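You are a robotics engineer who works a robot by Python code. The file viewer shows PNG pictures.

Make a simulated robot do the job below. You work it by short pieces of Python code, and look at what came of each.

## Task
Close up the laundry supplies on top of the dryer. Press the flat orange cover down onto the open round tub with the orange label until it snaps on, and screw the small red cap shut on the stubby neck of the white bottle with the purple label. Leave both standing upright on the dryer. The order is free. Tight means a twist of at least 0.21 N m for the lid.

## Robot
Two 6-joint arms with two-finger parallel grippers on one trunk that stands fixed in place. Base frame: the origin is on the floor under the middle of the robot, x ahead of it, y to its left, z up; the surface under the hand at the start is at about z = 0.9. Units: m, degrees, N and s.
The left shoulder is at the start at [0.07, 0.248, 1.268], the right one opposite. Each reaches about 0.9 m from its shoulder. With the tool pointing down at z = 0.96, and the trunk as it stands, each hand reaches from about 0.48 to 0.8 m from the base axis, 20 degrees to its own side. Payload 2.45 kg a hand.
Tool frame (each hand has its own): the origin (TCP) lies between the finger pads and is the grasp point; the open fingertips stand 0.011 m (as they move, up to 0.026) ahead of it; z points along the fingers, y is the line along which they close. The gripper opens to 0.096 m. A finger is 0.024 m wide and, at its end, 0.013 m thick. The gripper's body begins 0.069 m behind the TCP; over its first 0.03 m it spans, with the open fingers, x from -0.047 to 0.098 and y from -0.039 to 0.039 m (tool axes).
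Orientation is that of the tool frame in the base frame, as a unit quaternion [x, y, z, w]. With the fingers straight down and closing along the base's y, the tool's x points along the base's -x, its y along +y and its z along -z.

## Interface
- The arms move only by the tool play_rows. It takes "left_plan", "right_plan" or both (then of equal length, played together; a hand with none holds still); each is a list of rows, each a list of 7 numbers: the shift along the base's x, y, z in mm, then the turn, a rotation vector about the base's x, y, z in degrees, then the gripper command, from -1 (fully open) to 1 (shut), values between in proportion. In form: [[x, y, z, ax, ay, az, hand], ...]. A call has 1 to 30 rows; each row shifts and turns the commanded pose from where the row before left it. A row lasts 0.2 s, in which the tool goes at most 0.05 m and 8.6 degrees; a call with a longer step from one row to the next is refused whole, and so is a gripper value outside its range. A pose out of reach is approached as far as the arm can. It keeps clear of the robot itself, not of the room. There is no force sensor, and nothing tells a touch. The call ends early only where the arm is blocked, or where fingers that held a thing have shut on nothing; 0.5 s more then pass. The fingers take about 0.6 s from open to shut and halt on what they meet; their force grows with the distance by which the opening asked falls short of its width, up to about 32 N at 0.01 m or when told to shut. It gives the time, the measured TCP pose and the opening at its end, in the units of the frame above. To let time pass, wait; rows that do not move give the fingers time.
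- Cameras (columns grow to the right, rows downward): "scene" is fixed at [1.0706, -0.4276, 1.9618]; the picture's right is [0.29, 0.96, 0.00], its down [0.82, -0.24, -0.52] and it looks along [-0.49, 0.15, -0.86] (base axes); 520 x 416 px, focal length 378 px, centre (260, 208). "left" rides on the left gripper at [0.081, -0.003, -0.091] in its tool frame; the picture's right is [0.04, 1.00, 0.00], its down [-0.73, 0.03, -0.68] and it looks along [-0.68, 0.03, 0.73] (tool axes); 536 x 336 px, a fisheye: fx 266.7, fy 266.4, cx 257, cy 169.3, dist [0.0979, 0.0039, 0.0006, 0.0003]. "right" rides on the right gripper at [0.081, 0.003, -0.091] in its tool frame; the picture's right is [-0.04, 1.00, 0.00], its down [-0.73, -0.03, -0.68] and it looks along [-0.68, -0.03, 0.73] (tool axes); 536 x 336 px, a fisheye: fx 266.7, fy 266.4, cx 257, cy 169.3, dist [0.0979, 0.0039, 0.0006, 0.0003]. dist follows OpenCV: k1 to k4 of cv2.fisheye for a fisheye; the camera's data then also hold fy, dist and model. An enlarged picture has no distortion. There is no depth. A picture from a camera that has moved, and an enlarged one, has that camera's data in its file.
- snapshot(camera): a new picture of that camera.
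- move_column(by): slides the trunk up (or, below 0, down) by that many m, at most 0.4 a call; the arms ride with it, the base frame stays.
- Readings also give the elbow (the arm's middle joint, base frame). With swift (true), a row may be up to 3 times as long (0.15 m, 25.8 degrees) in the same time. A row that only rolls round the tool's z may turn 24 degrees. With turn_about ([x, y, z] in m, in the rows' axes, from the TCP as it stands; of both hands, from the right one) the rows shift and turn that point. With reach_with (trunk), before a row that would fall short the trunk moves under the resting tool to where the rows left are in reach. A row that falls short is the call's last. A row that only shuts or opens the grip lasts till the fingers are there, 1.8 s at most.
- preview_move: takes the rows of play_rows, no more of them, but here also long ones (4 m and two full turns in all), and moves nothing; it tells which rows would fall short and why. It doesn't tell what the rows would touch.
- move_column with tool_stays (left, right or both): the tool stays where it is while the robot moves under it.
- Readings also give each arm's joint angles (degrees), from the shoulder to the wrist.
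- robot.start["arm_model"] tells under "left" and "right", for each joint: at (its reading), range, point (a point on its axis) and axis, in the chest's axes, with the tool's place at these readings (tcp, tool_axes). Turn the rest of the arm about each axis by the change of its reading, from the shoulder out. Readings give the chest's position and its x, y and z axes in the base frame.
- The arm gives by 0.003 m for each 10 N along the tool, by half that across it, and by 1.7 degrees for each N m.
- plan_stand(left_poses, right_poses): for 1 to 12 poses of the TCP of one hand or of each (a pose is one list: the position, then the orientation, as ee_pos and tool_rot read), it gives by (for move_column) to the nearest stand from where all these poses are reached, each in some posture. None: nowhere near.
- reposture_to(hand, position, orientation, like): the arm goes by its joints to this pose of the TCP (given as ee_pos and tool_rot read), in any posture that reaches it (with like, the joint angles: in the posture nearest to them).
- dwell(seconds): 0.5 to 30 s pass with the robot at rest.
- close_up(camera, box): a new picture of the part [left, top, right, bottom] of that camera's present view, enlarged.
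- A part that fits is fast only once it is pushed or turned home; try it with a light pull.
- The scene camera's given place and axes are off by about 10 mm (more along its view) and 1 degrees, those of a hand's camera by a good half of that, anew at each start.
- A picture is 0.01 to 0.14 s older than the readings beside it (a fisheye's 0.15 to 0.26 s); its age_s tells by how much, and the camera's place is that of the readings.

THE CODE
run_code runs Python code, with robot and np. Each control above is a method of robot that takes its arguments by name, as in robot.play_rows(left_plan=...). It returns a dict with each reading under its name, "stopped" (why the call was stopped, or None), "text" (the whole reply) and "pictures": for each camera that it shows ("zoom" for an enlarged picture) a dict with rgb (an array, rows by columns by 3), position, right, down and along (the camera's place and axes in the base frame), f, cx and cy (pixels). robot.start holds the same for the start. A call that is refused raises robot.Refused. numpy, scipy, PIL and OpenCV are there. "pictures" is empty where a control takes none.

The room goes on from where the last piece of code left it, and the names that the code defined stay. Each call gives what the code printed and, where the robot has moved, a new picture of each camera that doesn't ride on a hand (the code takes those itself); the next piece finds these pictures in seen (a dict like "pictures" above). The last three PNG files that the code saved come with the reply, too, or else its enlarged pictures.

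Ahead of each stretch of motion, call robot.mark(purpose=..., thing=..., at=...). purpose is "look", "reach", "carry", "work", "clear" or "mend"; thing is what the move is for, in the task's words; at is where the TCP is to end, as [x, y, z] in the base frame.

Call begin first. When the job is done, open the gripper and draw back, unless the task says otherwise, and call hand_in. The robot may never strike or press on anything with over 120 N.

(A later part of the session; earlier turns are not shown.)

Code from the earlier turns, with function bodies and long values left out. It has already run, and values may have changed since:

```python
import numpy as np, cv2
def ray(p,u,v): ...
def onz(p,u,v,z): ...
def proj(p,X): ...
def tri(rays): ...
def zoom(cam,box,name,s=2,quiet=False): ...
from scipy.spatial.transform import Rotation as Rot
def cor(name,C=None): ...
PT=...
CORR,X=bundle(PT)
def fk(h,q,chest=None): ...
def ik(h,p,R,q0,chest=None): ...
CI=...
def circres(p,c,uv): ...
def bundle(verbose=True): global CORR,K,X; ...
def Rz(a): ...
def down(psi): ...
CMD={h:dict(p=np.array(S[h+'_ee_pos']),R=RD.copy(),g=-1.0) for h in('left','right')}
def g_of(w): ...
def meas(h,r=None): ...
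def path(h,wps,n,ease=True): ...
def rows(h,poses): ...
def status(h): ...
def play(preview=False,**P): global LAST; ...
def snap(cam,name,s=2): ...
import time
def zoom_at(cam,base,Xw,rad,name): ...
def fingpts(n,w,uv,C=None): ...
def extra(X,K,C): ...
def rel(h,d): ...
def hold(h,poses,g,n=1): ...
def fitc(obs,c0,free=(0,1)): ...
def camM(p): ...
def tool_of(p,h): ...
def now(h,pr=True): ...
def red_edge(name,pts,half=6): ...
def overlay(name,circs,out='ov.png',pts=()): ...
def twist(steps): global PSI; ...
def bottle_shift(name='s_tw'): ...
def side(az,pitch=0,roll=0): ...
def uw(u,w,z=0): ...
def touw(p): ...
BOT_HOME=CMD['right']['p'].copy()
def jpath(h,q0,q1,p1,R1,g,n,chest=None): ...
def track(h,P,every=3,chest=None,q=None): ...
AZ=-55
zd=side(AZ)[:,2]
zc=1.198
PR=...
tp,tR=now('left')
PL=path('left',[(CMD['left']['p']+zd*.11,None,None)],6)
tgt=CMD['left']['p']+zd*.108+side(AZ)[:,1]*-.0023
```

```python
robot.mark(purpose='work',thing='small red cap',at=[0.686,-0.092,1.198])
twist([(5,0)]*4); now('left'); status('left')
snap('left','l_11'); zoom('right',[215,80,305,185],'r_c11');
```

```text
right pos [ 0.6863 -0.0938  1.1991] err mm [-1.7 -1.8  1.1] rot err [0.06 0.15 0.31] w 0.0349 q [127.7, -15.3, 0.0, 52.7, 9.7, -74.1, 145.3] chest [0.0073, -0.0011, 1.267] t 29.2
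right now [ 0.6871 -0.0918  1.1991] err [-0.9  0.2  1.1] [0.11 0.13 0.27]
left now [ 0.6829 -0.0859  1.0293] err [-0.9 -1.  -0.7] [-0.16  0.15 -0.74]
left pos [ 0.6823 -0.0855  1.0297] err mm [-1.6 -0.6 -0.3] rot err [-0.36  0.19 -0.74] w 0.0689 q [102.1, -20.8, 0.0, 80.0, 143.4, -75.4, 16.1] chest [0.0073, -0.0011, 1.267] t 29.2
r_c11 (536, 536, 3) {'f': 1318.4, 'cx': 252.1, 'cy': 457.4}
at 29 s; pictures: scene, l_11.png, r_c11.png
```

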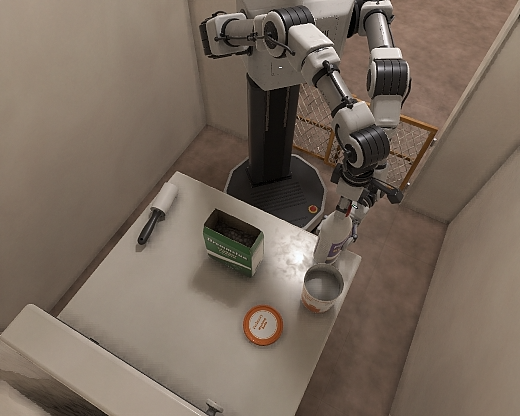

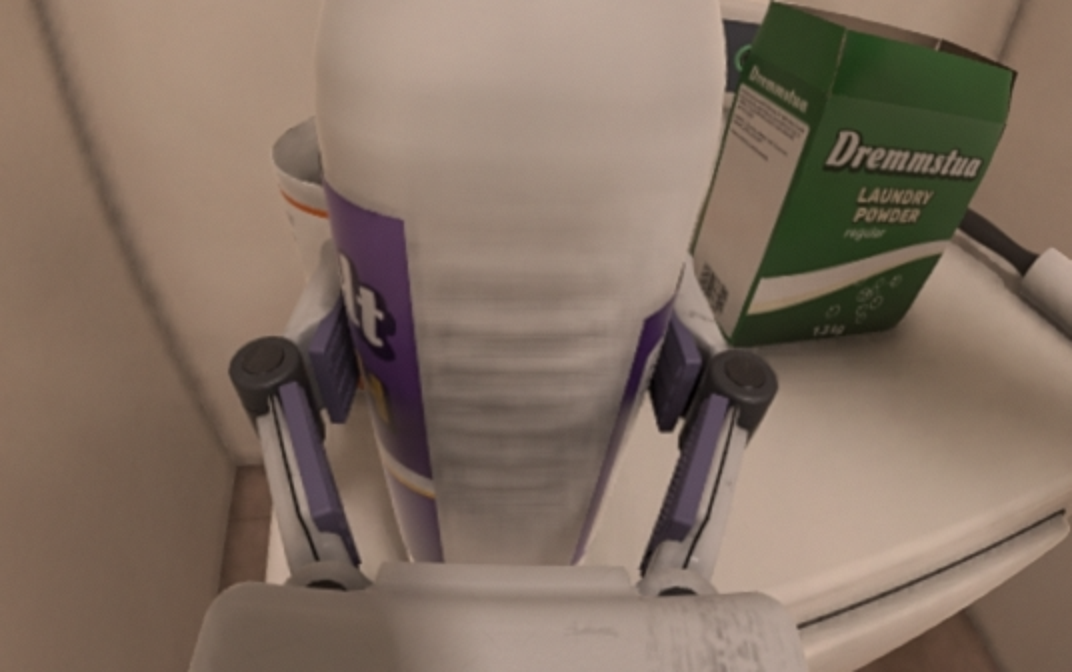

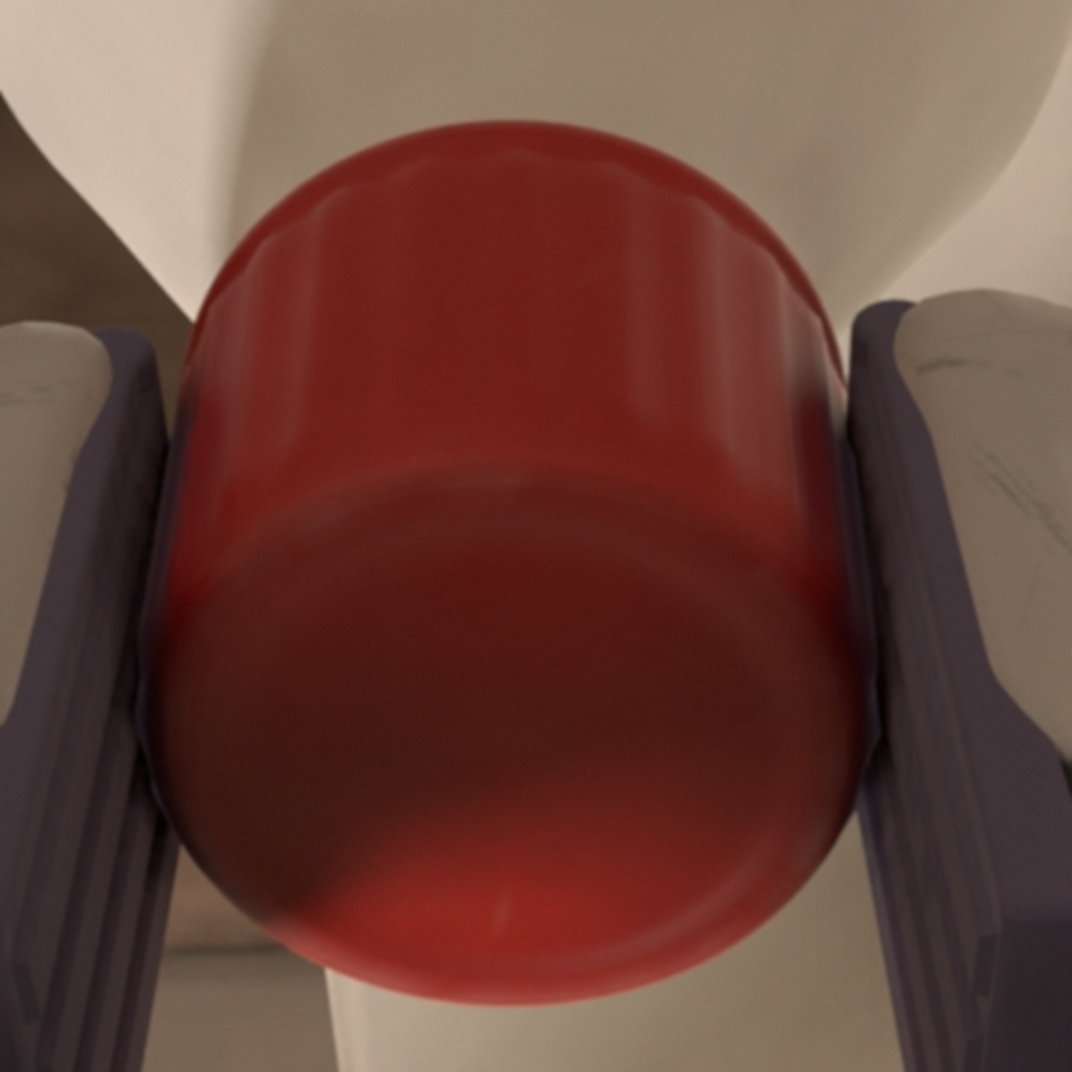

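```python
twist([(5,0),(5,0),(4,0)]); now('left'); status('left')
snap('left','l_12'); zoom('right',[215,80,305,185],'r_c12');
```

```text
right pos [ 0.6864 -0.0936  1.1995] err mm [-1.6 -1.6  1.5] rot err [-0.2   0.3   0.27] w 0.0356 q [127.5, -15.3, 0.0, 52.2, 9.4, -74.4, 159.4] chest [0.0071, -0.0012, 1.267] t 30.3
right now [ 0.6867 -0.093   1.1985] err [-1.3 -1.   0.5] [-0.24  0.27  0.42]
left now [ 0.6827 -0.087   1.0291] err [-1.1 -2.1 -0.9] [ 0.34  0.16 -0.87]
left pos [ 0.6826 -0.087   1.0293] err mm [-1.3 -2.1 -0.7] rot err [ 0.07  0.14 -0.81] w 0.0689 q [102.2, -20.8, 0.0, 80.0, 143.2, -75.1, 15.9] chest [0.0071, -0.0012, 1.267] t 30.3
r_c12 (536, 536, 3) {'f': 1318.4, 'cx': 252.1, 'cy': 457.4}
at 30 s; pictures: scene, l_12.png, r_c12.png
```

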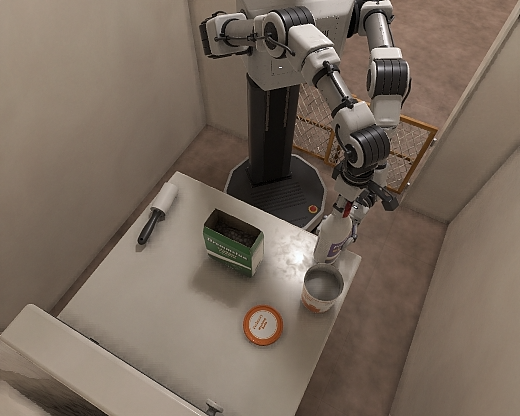

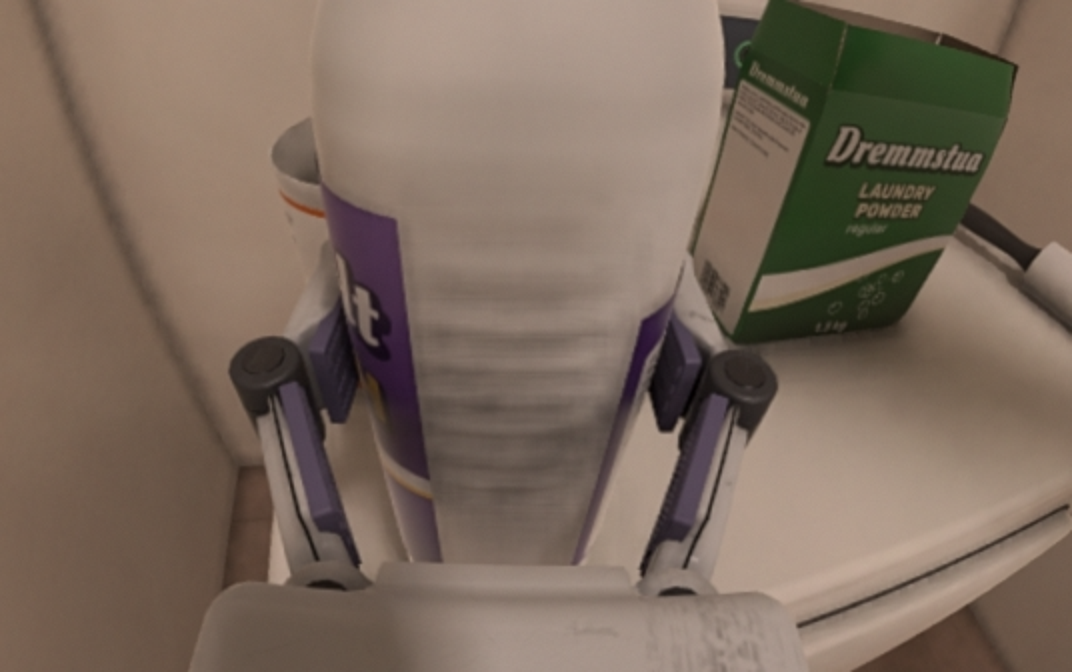

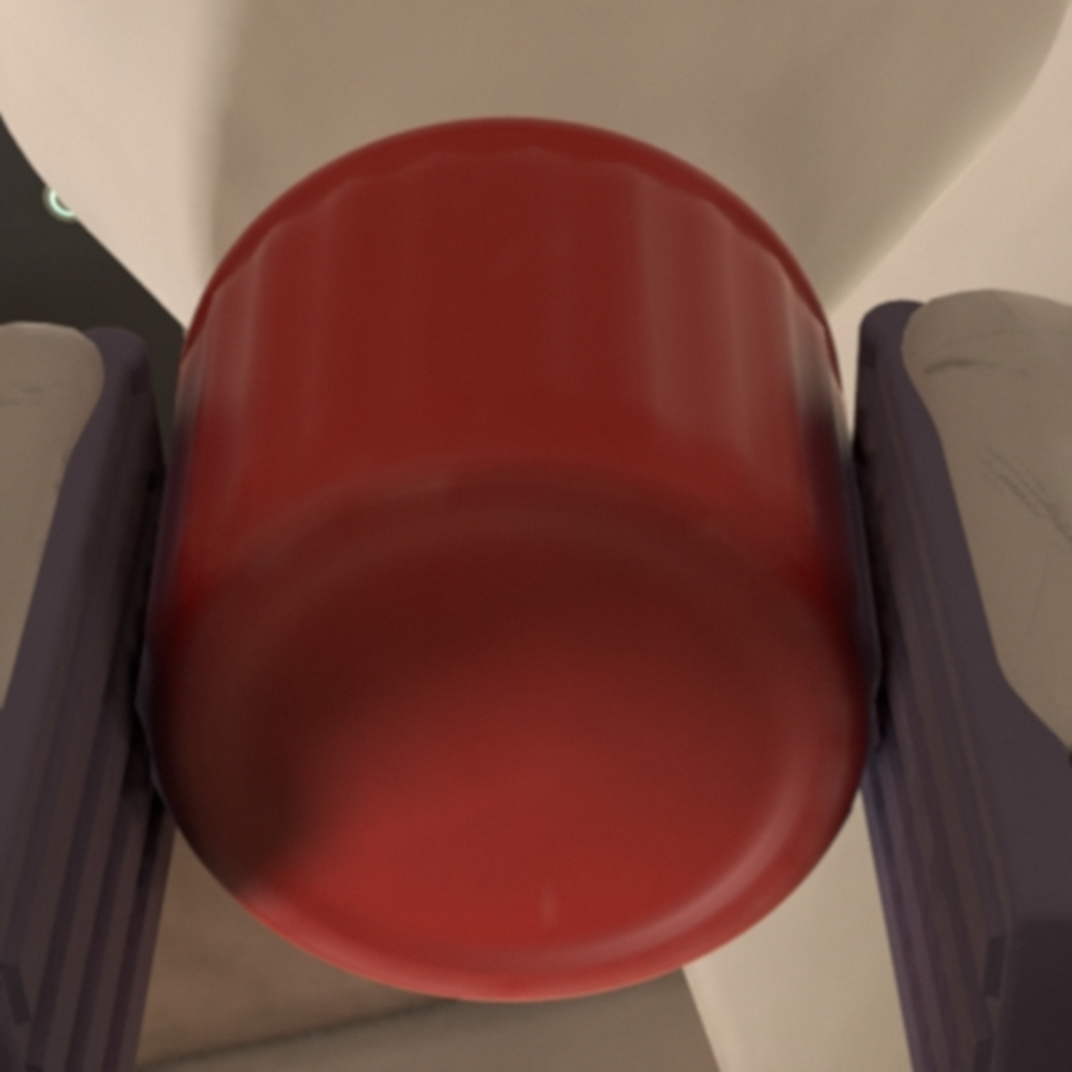

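```python
LID_END=uw(.365,.524,.9025)
RP=side(AZ,0,-90)
wait=LID_END-zd*.135
print(wait,touw(wait))
c=CMD['left']
PL=[(c['p'],c['R'],-1.0)]
CMD['left']['g']=-1.0
PL+=path('left',[(c['p']-zd*.09,None,None),(c['p']-zd*.135+[0,0,-.01],side(AZ,0,-8),None),(wait,RP,g_of(.04))],18)
CMD['left']['g']=1.0
PL=hold('left',PL,None,30-len(PL))
home=BOT_HOME.copy()
PR=hold('right',[],None,5)+path('right',[(uw(.12,.556,zc),down(-147),None),(uw(.05,.578,zc),down(-146),None),(uw(.02,.64,zc),None,None),(uw(.018,.78,zc),None,None),(uw(-.012,.858,zc),None,None),(np.r_[home[:2]+[.004,-.002],1.187],None,None)],25)
track('left',PL);track('right',PR)
play(preview=True,left=PL,right=PR)
print(ik('left',LID_END-zd*.073,RP,[96,-20,0,79,145,-78,100]))
```

```text
[ 0.55118511 -0.00184445  0.9025    ] [0.3884 0.3911]
2 [ 0.668 -0.062  1.03 ] [0.4283 0.5164] [103. -19.   0.  85. 143. -79.  14.] 0.0
5 [0.605 0.026 1.019] [0.4459 0.4096] [104.  -9.   0. 102. 134. -90.  12.] 0.0
8 [0.58  0.025 0.99 ] [0.4282 0.3927] [100.  -9.   0. 103. 134. -93.  29.] 0.0
11 [0.563 0.022 0.961] [0.4136 0.3831] [ 96. -10.   0. 102. 134. -95.  47.] 0.0
14 [0.554 0.012 0.93 ] [0.4002 0.3828] [ 91. -11.   0.  99. 135. -96.  67.] 0.0
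17 [ 0.551 -0.001  0.904] [0.3893 0.3902] [ 87. -12.   0.  94. 137. -95.  83.] 0.0
20 [ 0.551 -0.002  0.902] [0.3884 0.3911] [ 87. -12.   0.  94. 137. -95.  85.] 0.0
23 [ 0.551 -0.002  0.902] [0.3884 0.3911] [ 87. -12.   0.  94. 137. -95.  85.] 0.0
26 [ 0.551 -0.002  0.902] [0.3884 0.3911] [ 87. -12.   0.  94. 137. -95.  85.] 0.0
29 [ 0.551 -0.002  0.902] [0.3884 0.3911] [ 87. -12.   0.  94. 137. -95.  85.] 0.0
2 [ 0.688 -0.092  1.198] [0.4214 0.5515] [127. -15.   0.  51.   9. -74. 160.] 0.0
5 [ 0.683 -0.095  1.198] [0.4157 0.5504] [128. -15.   0.  54.  10. -73. 159.] 0.0
8 [ 0.62  -0.144  1.198] [0.3364 0.5398] [140. -13.   0.  79.  11. -61. 152.] 0.0
11 [ 0.549 -0.214  1.198] [0.2365 0.5398] [150.  -6.   0.  99.   6. -51. 147.] 0.0
14 [ 0.489 -0.292  1.198] [0.1396 0.5522] [158.   9.   0. 112. -11. -46. 152.] 0.0
17 [ 0.444 -0.378  1.198] [0.0467 0.5816] [165.  30.   0. 117. -37. -52. 163.] 0.0
20 [ 0.487 -0.465  1.198] [0.0156 0.6738] [160.  39.   0. 102. -42. -62. 154.] 0.0
23 [ 0.561 -0.534  1.198] [0.019  0.7749] [146.  37.   0.  76. -32. -67. 137.] 0.0
26 [ 0.597 -0.624  1.198] [-0.019   0.8633] [130.  38.   0.  46. -24. -79. 120.] 0.0
29 [ 0.566 -0.664  1.187] [-0.0696  0.8696] [133.  43.   0.  47. -28. -78. 118.] 0.0
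left max step 42.2 7.0
right max step 35.0 0.5
every row is in reach
(array([ 86.17997993, -17.50156973,   0.        ,  84.56807581,
       142.44390503, -87.88358663,  90.17937979]), np.float64(3.9975394839651543e-13))
at 30 s; pictures: scene
```

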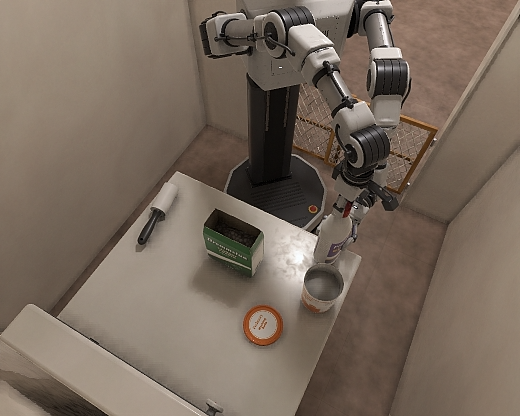

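```python
robot.mark(purpose='clear',thing='white bottle with the purple label',at=[float(x) for x in wait])
play(left=PL[:1])
robot.mark(purpose='carry',thing='white bottle with the purple label',at=[0.563,-0.663,1.171])
play(left=PL[1:],right=PR[1:]); PSI=-146
time.sleep(.4); now('right'); now('left'); bottle_shift('s_tw3')
snap('left','l_13')
```

```text
left pos [ 0.6828 -0.0865  1.0297] err mm [-1.1 -1.6 -0.3] rot err [0.04 0.25 0.17] w 0.0957 q [102.5, -21.2, 0.0, 80.6, 144.7, -75.1, 15.6] chest [0.0071, -0.0011, 1.267] t 31.3
left pos [ 0.5479 -0.0035  0.9022] err mm [-3.3 -1.7 -0.3] rot err [ 0.17 -0.28  0.05] w 0.0396 q [87.0, -11.9, 0.0, 94.3, 136.6, -95.2, 84.1] chest [0.0063, -0.0032, 1.2685] t 38.4
right pos [ 0.5619 -0.6639  1.1887] err mm [-3.8  0.2  1.7] rot err [-0.08 -0.14  0.19] w 0.0356 q [134.6, 43.2, 0.0, 49.4, -29.4, -77.6, 118.7] chest [0.0063, -0.0032, 1.2685] t 38.4
right now [ 0.5639 -0.6631  1.188 ] err [-1.8  1.   1. ] [-0.06 -0.04  0.22]
left now [ 0.5483 -0.0026  0.9031] err [-2.9 -0.8  0.6] [ 0.33 -0.38 -0.24]
label shift [(-9, -7, 0.97), (-5, -6, 0.92), (-8, -6, 0.85), (-7, -6, 0.96)]
at 38 s; pictures: scene, s_tw3.png, l_13.png
```

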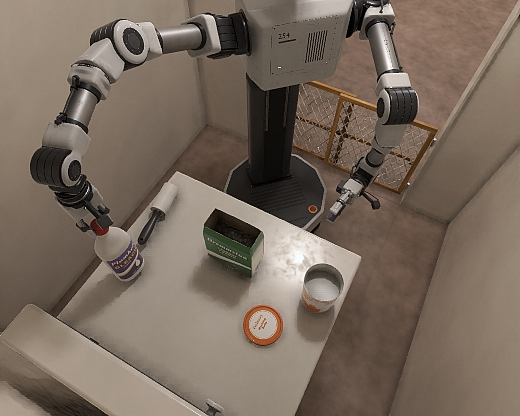

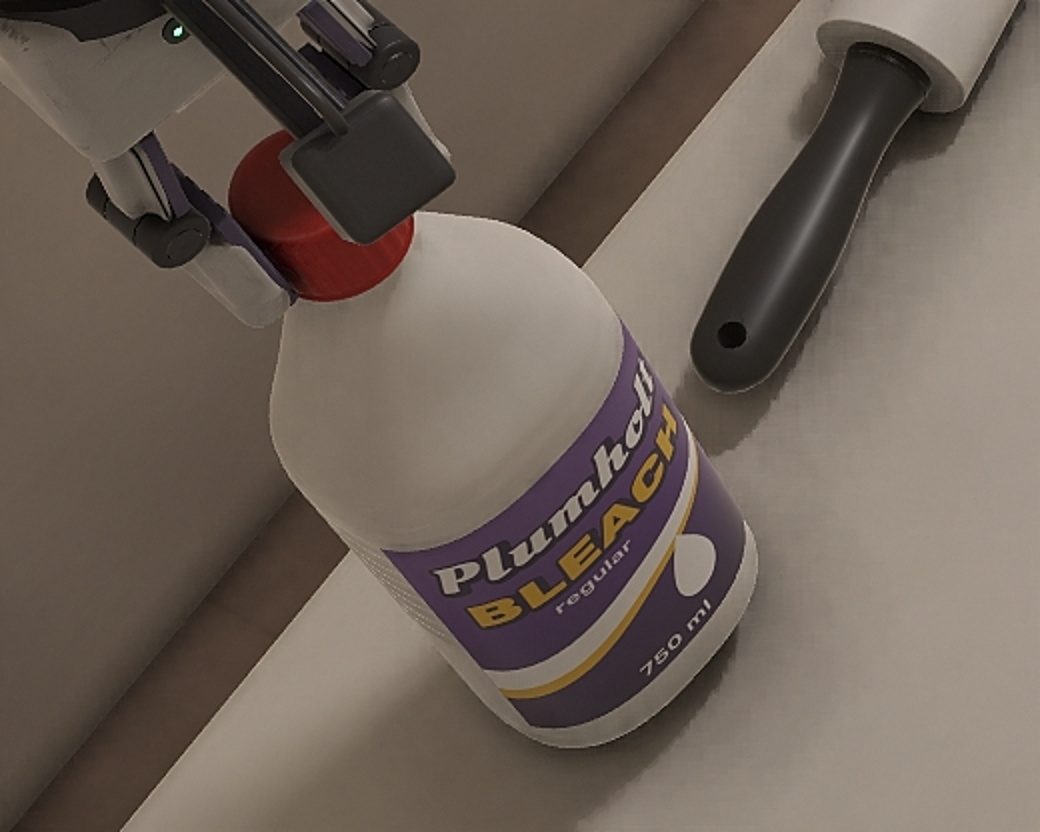

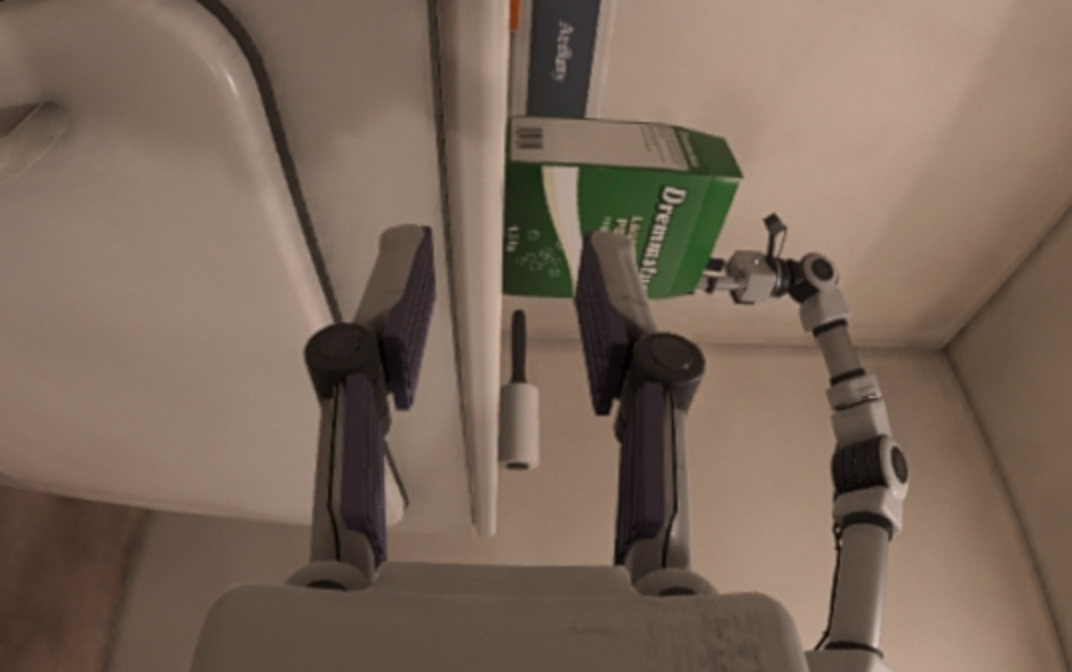

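```python
play(right=path('right',[(rel('right',[-.001,0,-.018]),None,None)],4))
robot.mark(purpose='clear',thing='white bottle with the purple label',at=[0.563,-0.663,1.23])
play(right=hold('right',[],g_of(.065)))
time.sleep(.4); bottle_shift('s_tw4')
zoom('left',[335,95,470,290],'l_arm')
CI['tub'].append(('r_tub9',[(680,127),(800,170),(865,260),(885,360),(850,510),(740,655),(600,758),(450,795),(330,770),(240,680),(215,570),(260,410),(380,250),(520,160)]))
CI['label'].append(('r_tub9',[(660,740),(733,820),(660,930),(535,984),(437,895),(490,800)]))
CI['label'].append(('r_lid4',[(140,295),(39,390),(180,640),(540,816),(646,720),(500,455)]))
CI['lidbot'].append(('r_lid4',[(110,164),(400,258),(640,460),(782,750)]))
PT['boxFLb'].append(('l_box9',556,715)); PT['boxFLt'].append(('l_box9',696,275)); PT['boxBLt'].append(('l_box9',619,257))
bundle(False)
for k in ['boxFLb','boxBLb','boxFLt','boxBLt']: print(k,touw(X[k]),X[k][2].round(3))
for k in ['tub','lidbot']: print(k,touw(K[k]))
```

```text
right pos [ 0.5632 -0.6645  1.1719] err mm [-1.5 -0.4  2.9] rot err [-0.19 -0.18  0.19] w 0.0356 q [133.9, 43.9, 0.0, 51.2, -29.8, -75.1, 119.2] chest [0.0062, -0.003, 1.2686] t 39.5
right pos [ 0.5614 -0.6642  1.1705] err mm [-3.3 -0.1  1.5] rot err [-0.08 -0.14  0.19] w 0.0645 q [133.7, 43.9, 0.0, 51.0, -29.6, -75.2, 119.1] chest [0.0057, -0.0037, 1.267] t 40.2
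label shift [(0, 6, 0.95), (1, 6, 0.98), (0, 6, 0.93), (0, 5, 0.98)]
l_arm (536, 536, 3) {'f': 593.1, 'cx': -117.3, 'cy': 199.3}
cost 105.37680236903427
[[ 3.5  9.9  3. ]
 [ 2.4 -0.  -6.3]
 [-0.9 -0.1  5.3]] [[ 0.32  0.4  -0.18]
 [-0.24 -0.18  0.14]
 [-0.64 -0.1  -0.14]]
tub [ 0.7983 -0.1629  1.0241  0.0516] [1.1, 0.6, 1.8, 1.3, 1.7]
tubbase [ 0.7986 -0.1628  0.9     0.0453] [0.8, 0.9, 1.0]
label [ 0.8293 -0.3344  0.9078  0.0393] [0.8, 0.6, 1.5, 1.2, 2.3]
lidtop [ 0.8293 -0.3344  0.9087  0.0545] [0.9, 1.2, 1.3]
lidbot [ 0.8295 -0.3343  0.8996  0.0545] [1.4, 1.0, 0.9, 1.2]
captop [ 0.4278 -0.4547  0.9244  0.0168] [1.3, 0.8, 1.6]
capbot [ 0.4281 -0.4547  0.8992  0.0179] [1.0, 0.5, 1.5]
neck [ 0.5598 -0.6614  1.1436  0.0149] [0.4, 1.0, 1.5]
boxFLb [0.256  0.6483] 0.901
boxBLb [0.2558 0.7189] 0.899
boxFLt [0.2515 0.6546] 1.089
boxBLt [0.2512 0.7136] 1.089
tub [0.4493 0.6797]
lidbot [0.3502 0.823 ]
at 40 s; pictures: scene, s_tw4.png, l_arm.png
```

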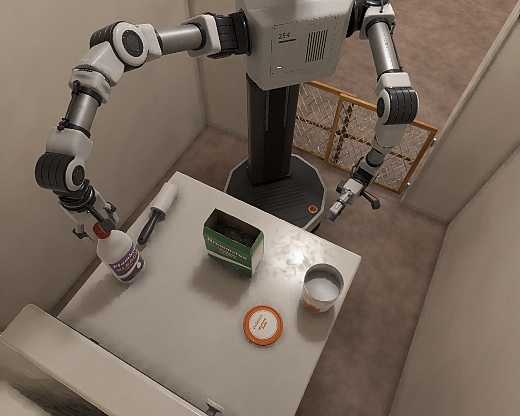

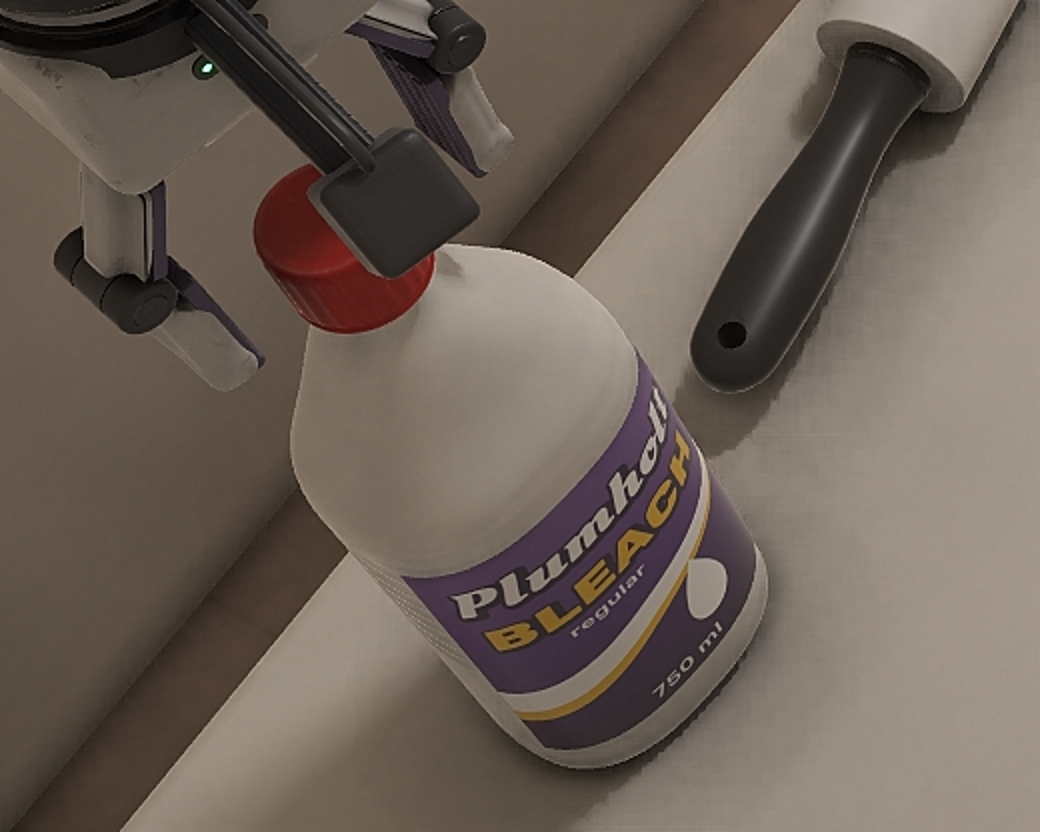

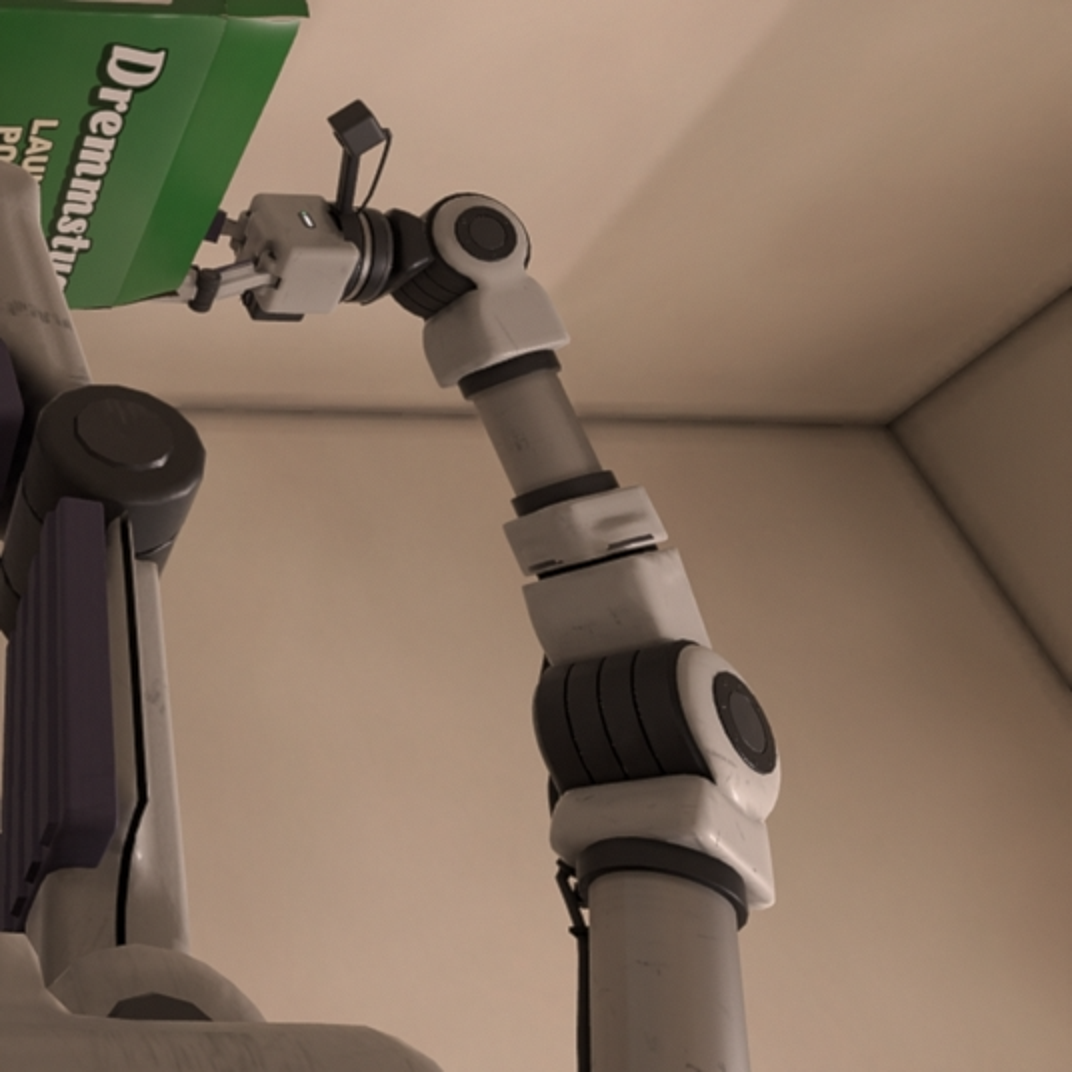

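```python
def boxpts(lo,hi,st=.01):
    ax=[np.linspace(l,h,max(2,int((h-l)/st)+1)) for l,h in zip(lo,hi)]
    G=np.stack(np.meshgrid(*ax,indexing='ij'),-1).reshape(-1,3)
    return G[(np.isclose(G,lo)|np.isclose(G,hi)).any(1)]
def handpts(w):
    h=w/2; D={}
    D['fing']=np.vstack([boxpts([-.012,h,-.02],[.012,h+.014,.026]),boxpts([-.012,-h-.014,-.02],[.012,-h,.026])])
    D['link']=boxpts([-.015,-max(h+.024,.036),-.07],[.015,max(h+.024,.036),-.01])
    D['body']=np.vstack([boxpts([-.032,-.04,-.125],[.032,.04,-.069]),boxpts([-.047,-.02,-.125],[-.03,.02,-.072])])
    D['cam']=boxpts([.03,-.018,-.13],[.1,.022,-.075])
    D['neck']=boxpts([-.033,-.033,-.2],[.033,.033,-.125])
    return D
def armpts(h,p,R,w,q,chest=None):
    D={k:v@R.T+p for k,v in handpts(w).items()}
    _,_,J=fk(h,q,chest); W=p-R[:,2]*.2066; a=J[5]-J[4]; a/=np.linalg.norm(a)
    b=np.cross(a,R[:,2]); b/=np.linalg.norm(b); F=np.stack([a,b,np.cross(a,b)],1)
    t=np.linspace(0,2*np.pi,24)
    cyl=np.vstack([np.stack([.044*np.cos(t),0*t+y,.044*np.sin(t)],1) for y in np.linspace(-.044,.044,7)]+[[[0,.058,0],[0,-.058,0]]])
    D['wrist']=cyl@F.T+W
    D['fore']=np.vstack([boxpts([-.1,-.044,-.044],[-.03,.044,.044]),boxpts([-.19,-.03,-.03],[-.1,.03,.03]),boxpts([-.34,-.045,-.045],[-.19,.045,.045])])@F.T+W
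    return D
def sd(Pw):
    U=np.stack([(Pw[:,0]+Pw[:,1])/2**.5,(Pw[:,0]-Pw[:,1])/2**.5,Pw[:,2]],1)
    def bx(lo,hi):
        d=np.maximum(np.array(lo)-U,U-np.array(hi)); return (np.linalg.norm(np.maximum(d,0),axis=1)+np.minimum(d.max(1),0)).min()
    def cy(c,r,top):
        d=np.stack([np.linalg.norm(Pw[:,:2]-c,axis=1)-r,Pw[:,2]-top],1); return (np.linalg.norm(np.maximum(d,0),axis=1)+np.minimum(d.max(1),0)).min()
    return dict(box=bx([.108,.648,.9],[.256,.72,1.09]),tub=cy(K['tub'][:2],.052,1.024),bottle=cy([.563,-.664],.03,1.168))
def clear(h,p,R,w,q,chest=None):
    o={}
    for k,v in armpts(h,p,R,w,q,chest).items():
        for ob,d in sd(v).items():
            if ob not in o or d<o[ob][0]/1000: o[ob]=(round(d*1000),k)
    return o
def lean(psi,tilt,az):
    """down(psi), with the fingers leaning by tilt toward azimuth az"""
    ax=np.array([np.sin(np.radians(az)),-np.cos(np.radians(az)),0])
    return Rot.from_rotvec(ax*np.radians(tilt)).as_matrix()@down(psi)
def tcp_for(cpt,R,w=0):
    T=np.array([[sx*.012,sy*(w/2+d),.026] for sx in(-1,1) for sy in(-1,1) for d in(0,.006)])@R.T
    m=T[T[:,2]<T[:,2].min()+1e-4].mean(0); return np.array(cpt)-m
ZL=.908
qq=[100,0,0,30,60,-40,0]
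for off in (.015,.03):
  for tilt in (22,26,30,34,38):
    for az in (-45,-55):
        R=lean(az,tilt,az); p=tcp_for(uw(.35,.823-off,ZL),R)
        q,e=ik('right',p,R,qq); print(off,tilt,az,q.round(),round(e,1),clear('right',p,R,.02,q))
```

```text
0.015 22 -45 [ 83.   2.   0.  10. -18. -55.  51.] 9.5 {'box': (30, 'fore'), 'tub': (25, 'cam'), 'bottle': (314, 'fore')}
0.015 22 -55 [ 83.   1.   0.  10. -20. -57.  62.] 16.0 {'box': (36, 'fore'), 'tub': (2, 'cam'), 'bottle': (319, 'fore')}
0.015 26 -45 [ 83.   1.   0.  10. -22. -54.  54.] 3.0 {'box': (25, 'fore'), 'tub': (25, 'body'), 'bottle': (319, 'fore')}
0.015 26 -55 [ 83.   0.   0.  10. -25. -56.  65.] 11.0 {'box': (33, 'fore'), 'tub': (2, 'cam'), 'bottle': (326, 'fore')}
0.015 30 -45 [ 88.   0.   0.  24. -29. -46.  62.] 0.0 {'box': (30, 'fore'), 'tub': (18, 'body'), 'bottle': (324, 'fore')}
0.015 30 -55 [ 82.  -1.   0.  10. -30. -56.  69.] 6.5 {'box': (29, 'fore'), 'tub': (2, 'cam'), 'bottle': (333, 'fore')}
0.015 34 -45 [ 91.  -1.   0.  32. -38. -40.  72.] 0.0 {'box': (29, 'fore'), 'tub': (13, 'body'), 'bottle': (331, 'fore')}
0.015 34 -55 [ 81.  -2.   0.  10. -35. -55.  73.] 2.4 {'box': (27, 'fore'), 'tub': (2, 'cam'), 'bottle': (339, 'fore')}
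0.015 38 -45 [ 93.  -2.   0.  38. -48. -37.  82.] 0.0 {'box': (28, 'fore'), 'tub': (10, 'body'), 'bottle': (340, 'fore')}
0.015 38 -55 [ 84.  -3.   0.  18. -42. -52.  80.] 0.0 {'box': (33, 'fore'), 'tub': (-2, 'body'), 'bottle': (346, 'fore')}
0.03 22 -45 [ 83.   1.   0.  10. -18. -57.  52.] 2.2 {'box': (29, 'fore'), 'tub': (22, 'body'), 'bottle': (321, 'fore')}
0.03 22 -55 [ 83.   0.   0.  10. -21. -59.  63.] 8.8 {'box': (35, 'fore'), 'tub': (4, 'cam'), 'bottle': (326, 'fore')}
0.03 26 -45 [ 89.   0.   0.  26. -25. -47.  59.] 0.0 {'box': (37, 'fore'), 'tub': (16, 'body'), 'bottle': (326, 'fore')}
0.03 26 -55 [ 83.  -1.   0.  10. -25. -58.  66.] 4.0 {'box': (33, 'fore'), 'tub': (4, 'cam'), 'bottle': (333, 'fore')}
0.03 30 -45 [ 93.  -1.   0.  34. -33. -41.  68.] 0.0 {'box': (37, 'fore'), 'tub': (12, 'body'), 'bottle': (333, 'fore')}
0.03 30 -55 [ 84.  -2.   0.  15. -31. -55.  72.] 0.0 {'box': (35, 'fore'), 'tub': (4, 'body'), 'bottle': (340, 'fore')}
0.03 34 -45 [ 94.  -2.   0.  40. -42. -37.  77.] 0.0 {'box': (35, 'fore'), 'tub': (9, 'body'), 'bottle': (341, 'fore')}
0.03 34 -55 [ 88.  -3.   0.  26. -39. -50.  80.] 0.0 {'box': (42, 'fore'), 'tub': (-2, 'body'), 'bottle': (348, 'fore')}
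0.03 38 -45 [ 95.  -3.   0.  44. -52. -35.  87.] 0.0 {'box': (34, 'fore'), 'tub': (7, 'body'), 'bottle': (351, 'fore')}
0.03 38 -55 [ 90.  -4.   0.  31. -46. -47.  88.] 0.0 {'box': (45, 'fore'), 'tub': (-9, 'body'), 'bottle': (357, 'fore')}
at 40 s; pictures: none, as the robot has not moved
```

```python
off=np.array([-.004,-.02])
for (u,w) in [(.350,.823),(.335,.77),(.329,.72),(.329,.67),(.331,.62),(.345,.57),(.365,.524)]:
    res=[]
    for tilt in ((26,29,32) if w>.8 else (14,18,22) if w>.75 else (2,6,12)):
        for az in ((-35,-40,-45) if w>.75 else (-45,-70,-100)):
            for psi in (-45,-40):
                R=lean(psi,tilt,az); p=tcp_for(uw(u+off[0],w+off[1],ZL),R)
                q,e=ik('right',p,R,qq)
                if e<.1 and q[3]>20:
                    c=clear('right',p,R,.0,q); res.append((min(v[0] for v in c.values()),tilt,az,psi,q.round().tolist(),c['box'],c['tub']))
    res.sort(reverse=True); print((u,w)); [print('  ',r) for r in res[:3]]
```

```text
(0.35, 0.823)
   (30, 26, -45, -40, [89.0, 1.0, 0.0, 24.0, -24.0, -48.0, 53.0], (31, 'fore'), (30, 'body'))
   (29, 26, -40, -40, [90.0, 1.0, 0.0, 27.0, -23.0, -45.0, 53.0], (29, 'fore'), (29, 'body'))
   (27, 29, -35, -40, [93.0, 1.0, 0.0, 36.0, -27.0, -36.0, 58.0], (28, 'fore'), (27, 'body'))
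(0.335, 0.77)
   (29, 14, -45, -45, [96.0, 1.0, 0.0, 38.0, -13.0, -49.0, 51.0], (32, 'wrist'), (29, 'body'))
   (28, 22, -40, -40, [101.0, -0.0, 0.0, 52.0, -25.0, -35.0, 59.0], (28, 'wrist'), (32, 'body'))
   (28, 18, -40, -40, [99.0, 1.0, 0.0, 46.0, -18.0, -40.0, 52.0], (28, 'wrist'), (32, 'body'))
(0.329, 0.72)
   (29, 6, -100, -40, [96.0, 0.0, 0.0, 37.0, -7.0, -60.0, 43.0], (30, 'body'), (29, 'body'))
   (29, 6, -100, -45, [96.0, 0.0, 0.0, 38.0, -7.0, -59.0, 48.0], (30, 'link'), (29, 'body'))
   (28, 12, -45, -45, [104.0, -1.0, 0.0, 56.0, -13.0, -40.0, 55.0], (28, 'wrist'), (32, 'body'))
(0.329, 0.67)
   (29, 12, -45, -45, [109.0, -5.0, 0.0, 69.0, -14.0, -33.0, 61.0], (29, 'body'), (33, 'body'))
   (28, 12, -70, -45, [107.0, -6.0, 0.0, 64.0, -15.0, -41.0, 62.0], (30, 'link'), (28, 'body'))
   (28, 6, -70, -40, [106.0, -3.0, 0.0, 61.0, -7.0, -43.0, 48.0], (28, 'body'), (30, 'body'))
(0.331, 0.62)
   (43, 12, -70, -40, [110.0, -10.0, 0.0, 73.0, -14.0, -36.0, 61.0], (43, 'body'), (43, 'body'))
   (41, 12, -70, -45, [111.0, -10.0, 0.0, 74.0, -14.0, -35.0, 66.0], (41, 'body'), (44, 'body'))
   (40, 12, -45, -45, [112.0, -10.0, 0.0, 78.0, -13.0, -28.0, 66.0], (40, 'body'), (48, 'body'))
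(0.345, 0.57)
   (77, 12, -45, -40, [115.0, -16.0, 0.0, 84.0, -9.0, -24.0, 63.0], (83, 'body'), (77, 'body'))
   (74, 12, -45, -45, [114.0, -17.0, 0.0, 83.0, -9.0, -25.0, 68.0], (87, 'body'), (74, 'body'))
   (71, 12, -70, -45, [113.0, -17.0, 0.0, 78.0, -10.0, -33.0, 69.0], (87, 'body'), (71, 'body'))
(0.365, 0.524)
   (99, 12, -70, -45, [114.0, -23.0, 0.0, 80.0, -5.0, -33.0, 70.0], (137, 'body'), (99, 'body'))
   (98, 12, -70, -40, [114.0, -23.0, 0.0, 79.0, -5.0, -33.0, 66.0], (136, 'body'), (98, 'body'))
   (93, 6, -45, -40, [115.0, -20.0, 0.0, 81.0, 6.0, -29.0, 54.0], (126, 'body'), (93, 'body'))
at 40 s; pictures: none, as the robot has not moved
```

```python
WS=.022
R0=lean(-42,28,-42); c0=uw(.35-.004,.823-.021,ZL); p0=tcp_for(c0,R0,WS); print(p0,touw(p0))
PR=path('right',[(rel('right',[0,0,.045]),down(-144),None),(uw(.03,.845,1.225),lean(-120,8,-30),g_of(WS)),(uw(.2,.80,1.19),lean(-78,20,-35),None),(uw(.335,.795,1.10),lean(-44,27,-42),None),(p0+[0,0,.025],R0,None)],22)
Q=track('right',PR,0)
for (p,R,g),q in zip(PR,Q): print(p.round(3),q.round(),clear('right',p,R,.048*(1-g),q))
play(preview=True,right=PR)
```

```text
[ 0.81056146 -0.3213628   0.9365903 ] [0.3459 0.8004]
[ 0.565 -0.664  1.178] [133.  43.   0.  49. -28. -77. 118.] {'box': (200, 'fing'), 'tub': (467, 'cam'), 'bottle': (2, 'fing')}
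[ 0.565 -0.664  1.203] [134.  43.   0.  46. -28. -80. 116.] {'box': (209, 'fing'), 'tub': (479, 'cam'), 'bottle': (9, 'fing')}
[ 0.566 -0.662  1.217] [135.  42.   0.  46. -29. -80. 113.] {'box': (227, 'fing'), 'tub': (482, 'cam'), 'bottle': (22, 'fing')}
[ 0.579 -0.641  1.221] [137.  40.   0.  51. -30. -77. 110.] {'box': (212, 'fing'), 'tub': (462, 'cam'), 'bottle': (26, 'fing')}
[ 0.598 -0.61   1.224] [139.  37.   0.  56. -29. -72. 108.] {'box': (187, 'fing'), 'tub': (433, 'cam'), 'bottle': (38, 'fing')}
[ 0.617 -0.579  1.225] [139.  34.   0.  60. -28. -68. 104.] {'box': (165, 'fing'), 'tub': (405, 'cam'), 'bottle': (66, 'fing')}
[ 0.632 -0.554  1.224] [139.  31.   0.  62. -28. -65. 101.] {'box': (150, 'fing'), 'tub': (381, 'cam'), 'bottle': (90, 'fing')}
[ 0.646 -0.528  1.221] [139.  28.   0.  65. -28. -61.  97.] {'box': (135, 'fing'), 'tub': (357, 'cam'), 'bottle': (114, 'fing')}
[ 0.659 -0.502  1.215] [138.  25.   0.  67. -27. -57.  93.] {'box': (124, 'fing'), 'tub': (331, 'cam'), 'bottle': (139, 'fing')}
[ 0.673 -0.477  1.209] [137.  22.   0.  69. -27. -54.  90.] {'box': (114, 'fing'), 'tub': (306, 'cam'), 'bottle': (165, 'fing')}
[ 0.688 -0.453  1.201] [136.  19.   0.  70. -26. -50.  85.] {'box': (105, 'fing'), 'tub': (281, 'cam'), 'bottle': (188, 'link')}
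[ 0.703 -0.429  1.192] [134.  16.   0.  70. -25. -47.  81.] {'box': (96, 'fing'), 'tub': (257, 'fing'), 'bottle': (211, 'link')}
[ 0.722 -0.406  1.182] [131.  12.   0.  67. -24. -47.  76.] {'box': (88, 'fing'), 'tub': (227, 'fing'), 'bottle': (238, 'link')}
[ 0.744 -0.38   1.168] [127.   9.   0.  63. -23. -47.  71.] {'box': (80, 'fing'), 'tub': (193, 'fing'), 'bottle': (269, 'body')}
[ 0.767 -0.355  1.15 ] [122.   5.   0.  57. -22. -48.  67.] {'box': (75, 'fing'), 'tub': (160, 'fing'), 'bottle': (299, 'body')}
[ 0.786 -0.336  1.128] [117.   3.   0.  51. -23. -48.  62.] {'box': (70, 'link'), 'tub': (130, 'fing'), 'bottle': (325, 'body')}
[ 0.798 -0.326  1.104] [113.   1.   0.  48. -24. -47.  57.] {'box': (69, 'cam'), 'tub': (108, 'fing'), 'bottle': (341, 'body')}
[ 0.803 -0.324  1.074] [110.   1.   0.  46. -25. -46.  57.] {'box': (54, 'body'), 'tub': (82, 'cam'), 'bottle': (343, 'fore')}
[ 0.808 -0.322  1.034] [105.   1.   0.  43. -26. -44.  58.] {'box': (46, 'body'), 'tub': (48, 'cam'), 'bottle': (335, 'fore')}
[ 0.81  -0.322  0.995] [100.   1.   0.  39. -27. -43.  59.] {'box': (45, 'body'), 'tub': (35, 'cam'), 'bottle': (329, 'fore')}
[ 0.811 -0.321  0.97 ] [ 96.   1.   0.  36. -28. -42.  59.] {'box': (45, 'body'), 'tub': (33, 'body'), 'bottle': (325, 'fore')}
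[ 0.811 -0.321  0.962] [ 95.   1.   0.  35. -28. -42.  59.] {'box': (45, 'body'), 'tub': (30, 'body'), 'bottle': (323, 'fore')}
right max step 40.5 7.2
every row is in reach
at 40 s; pictures: scene
```

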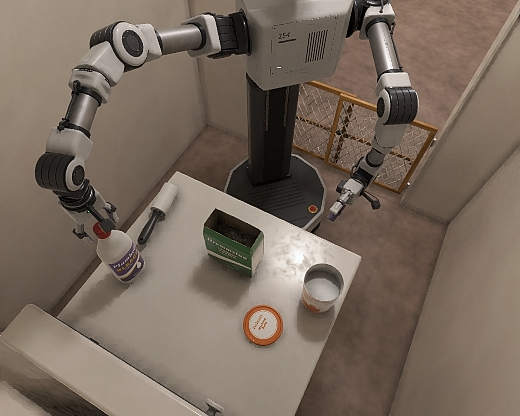

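```python
PR=[(p,R,g_of(.065) if i<6 else g) for i,(p,R,g) in enumerate(PR)]
robot.mark(purpose='reach',thing='flat orange cover',at=[float(x) for x in p0])
play(right=PR)
time.sleep(.4); now('right')
snap('right','r_14'); zoom('scene',[200,200,350,360],'s_14'); zoom('left',[225,0,320,70],'l_14')
```

```text
right pos [ 0.8084 -0.3232  0.9632] err mm [-2.2 -1.8  1.6] rot err [-0.12  0.15  0.04] w 0.0214 q [96.7, 0.8, 0.0, 37.0, -28.2, -41.2, 59.5] chest [0.007, -0.0017, 1.2668] t 45.6
right now [ 0.8088 -0.323   0.9631] err [-1.8 -1.7  1.5] [-0.09  0.21  0.29]
s_14 (416, 520, 3) {'f': 982.2, 'cx': 221.0, 'cy': 20.8}
l_14 (536, 536, 3) {'f': 1346.5, 'cx': 179.1, 'cy': 1007.7}
at 46 s; pictures: scene, r_14.png, s_14.png, l_14.png
```

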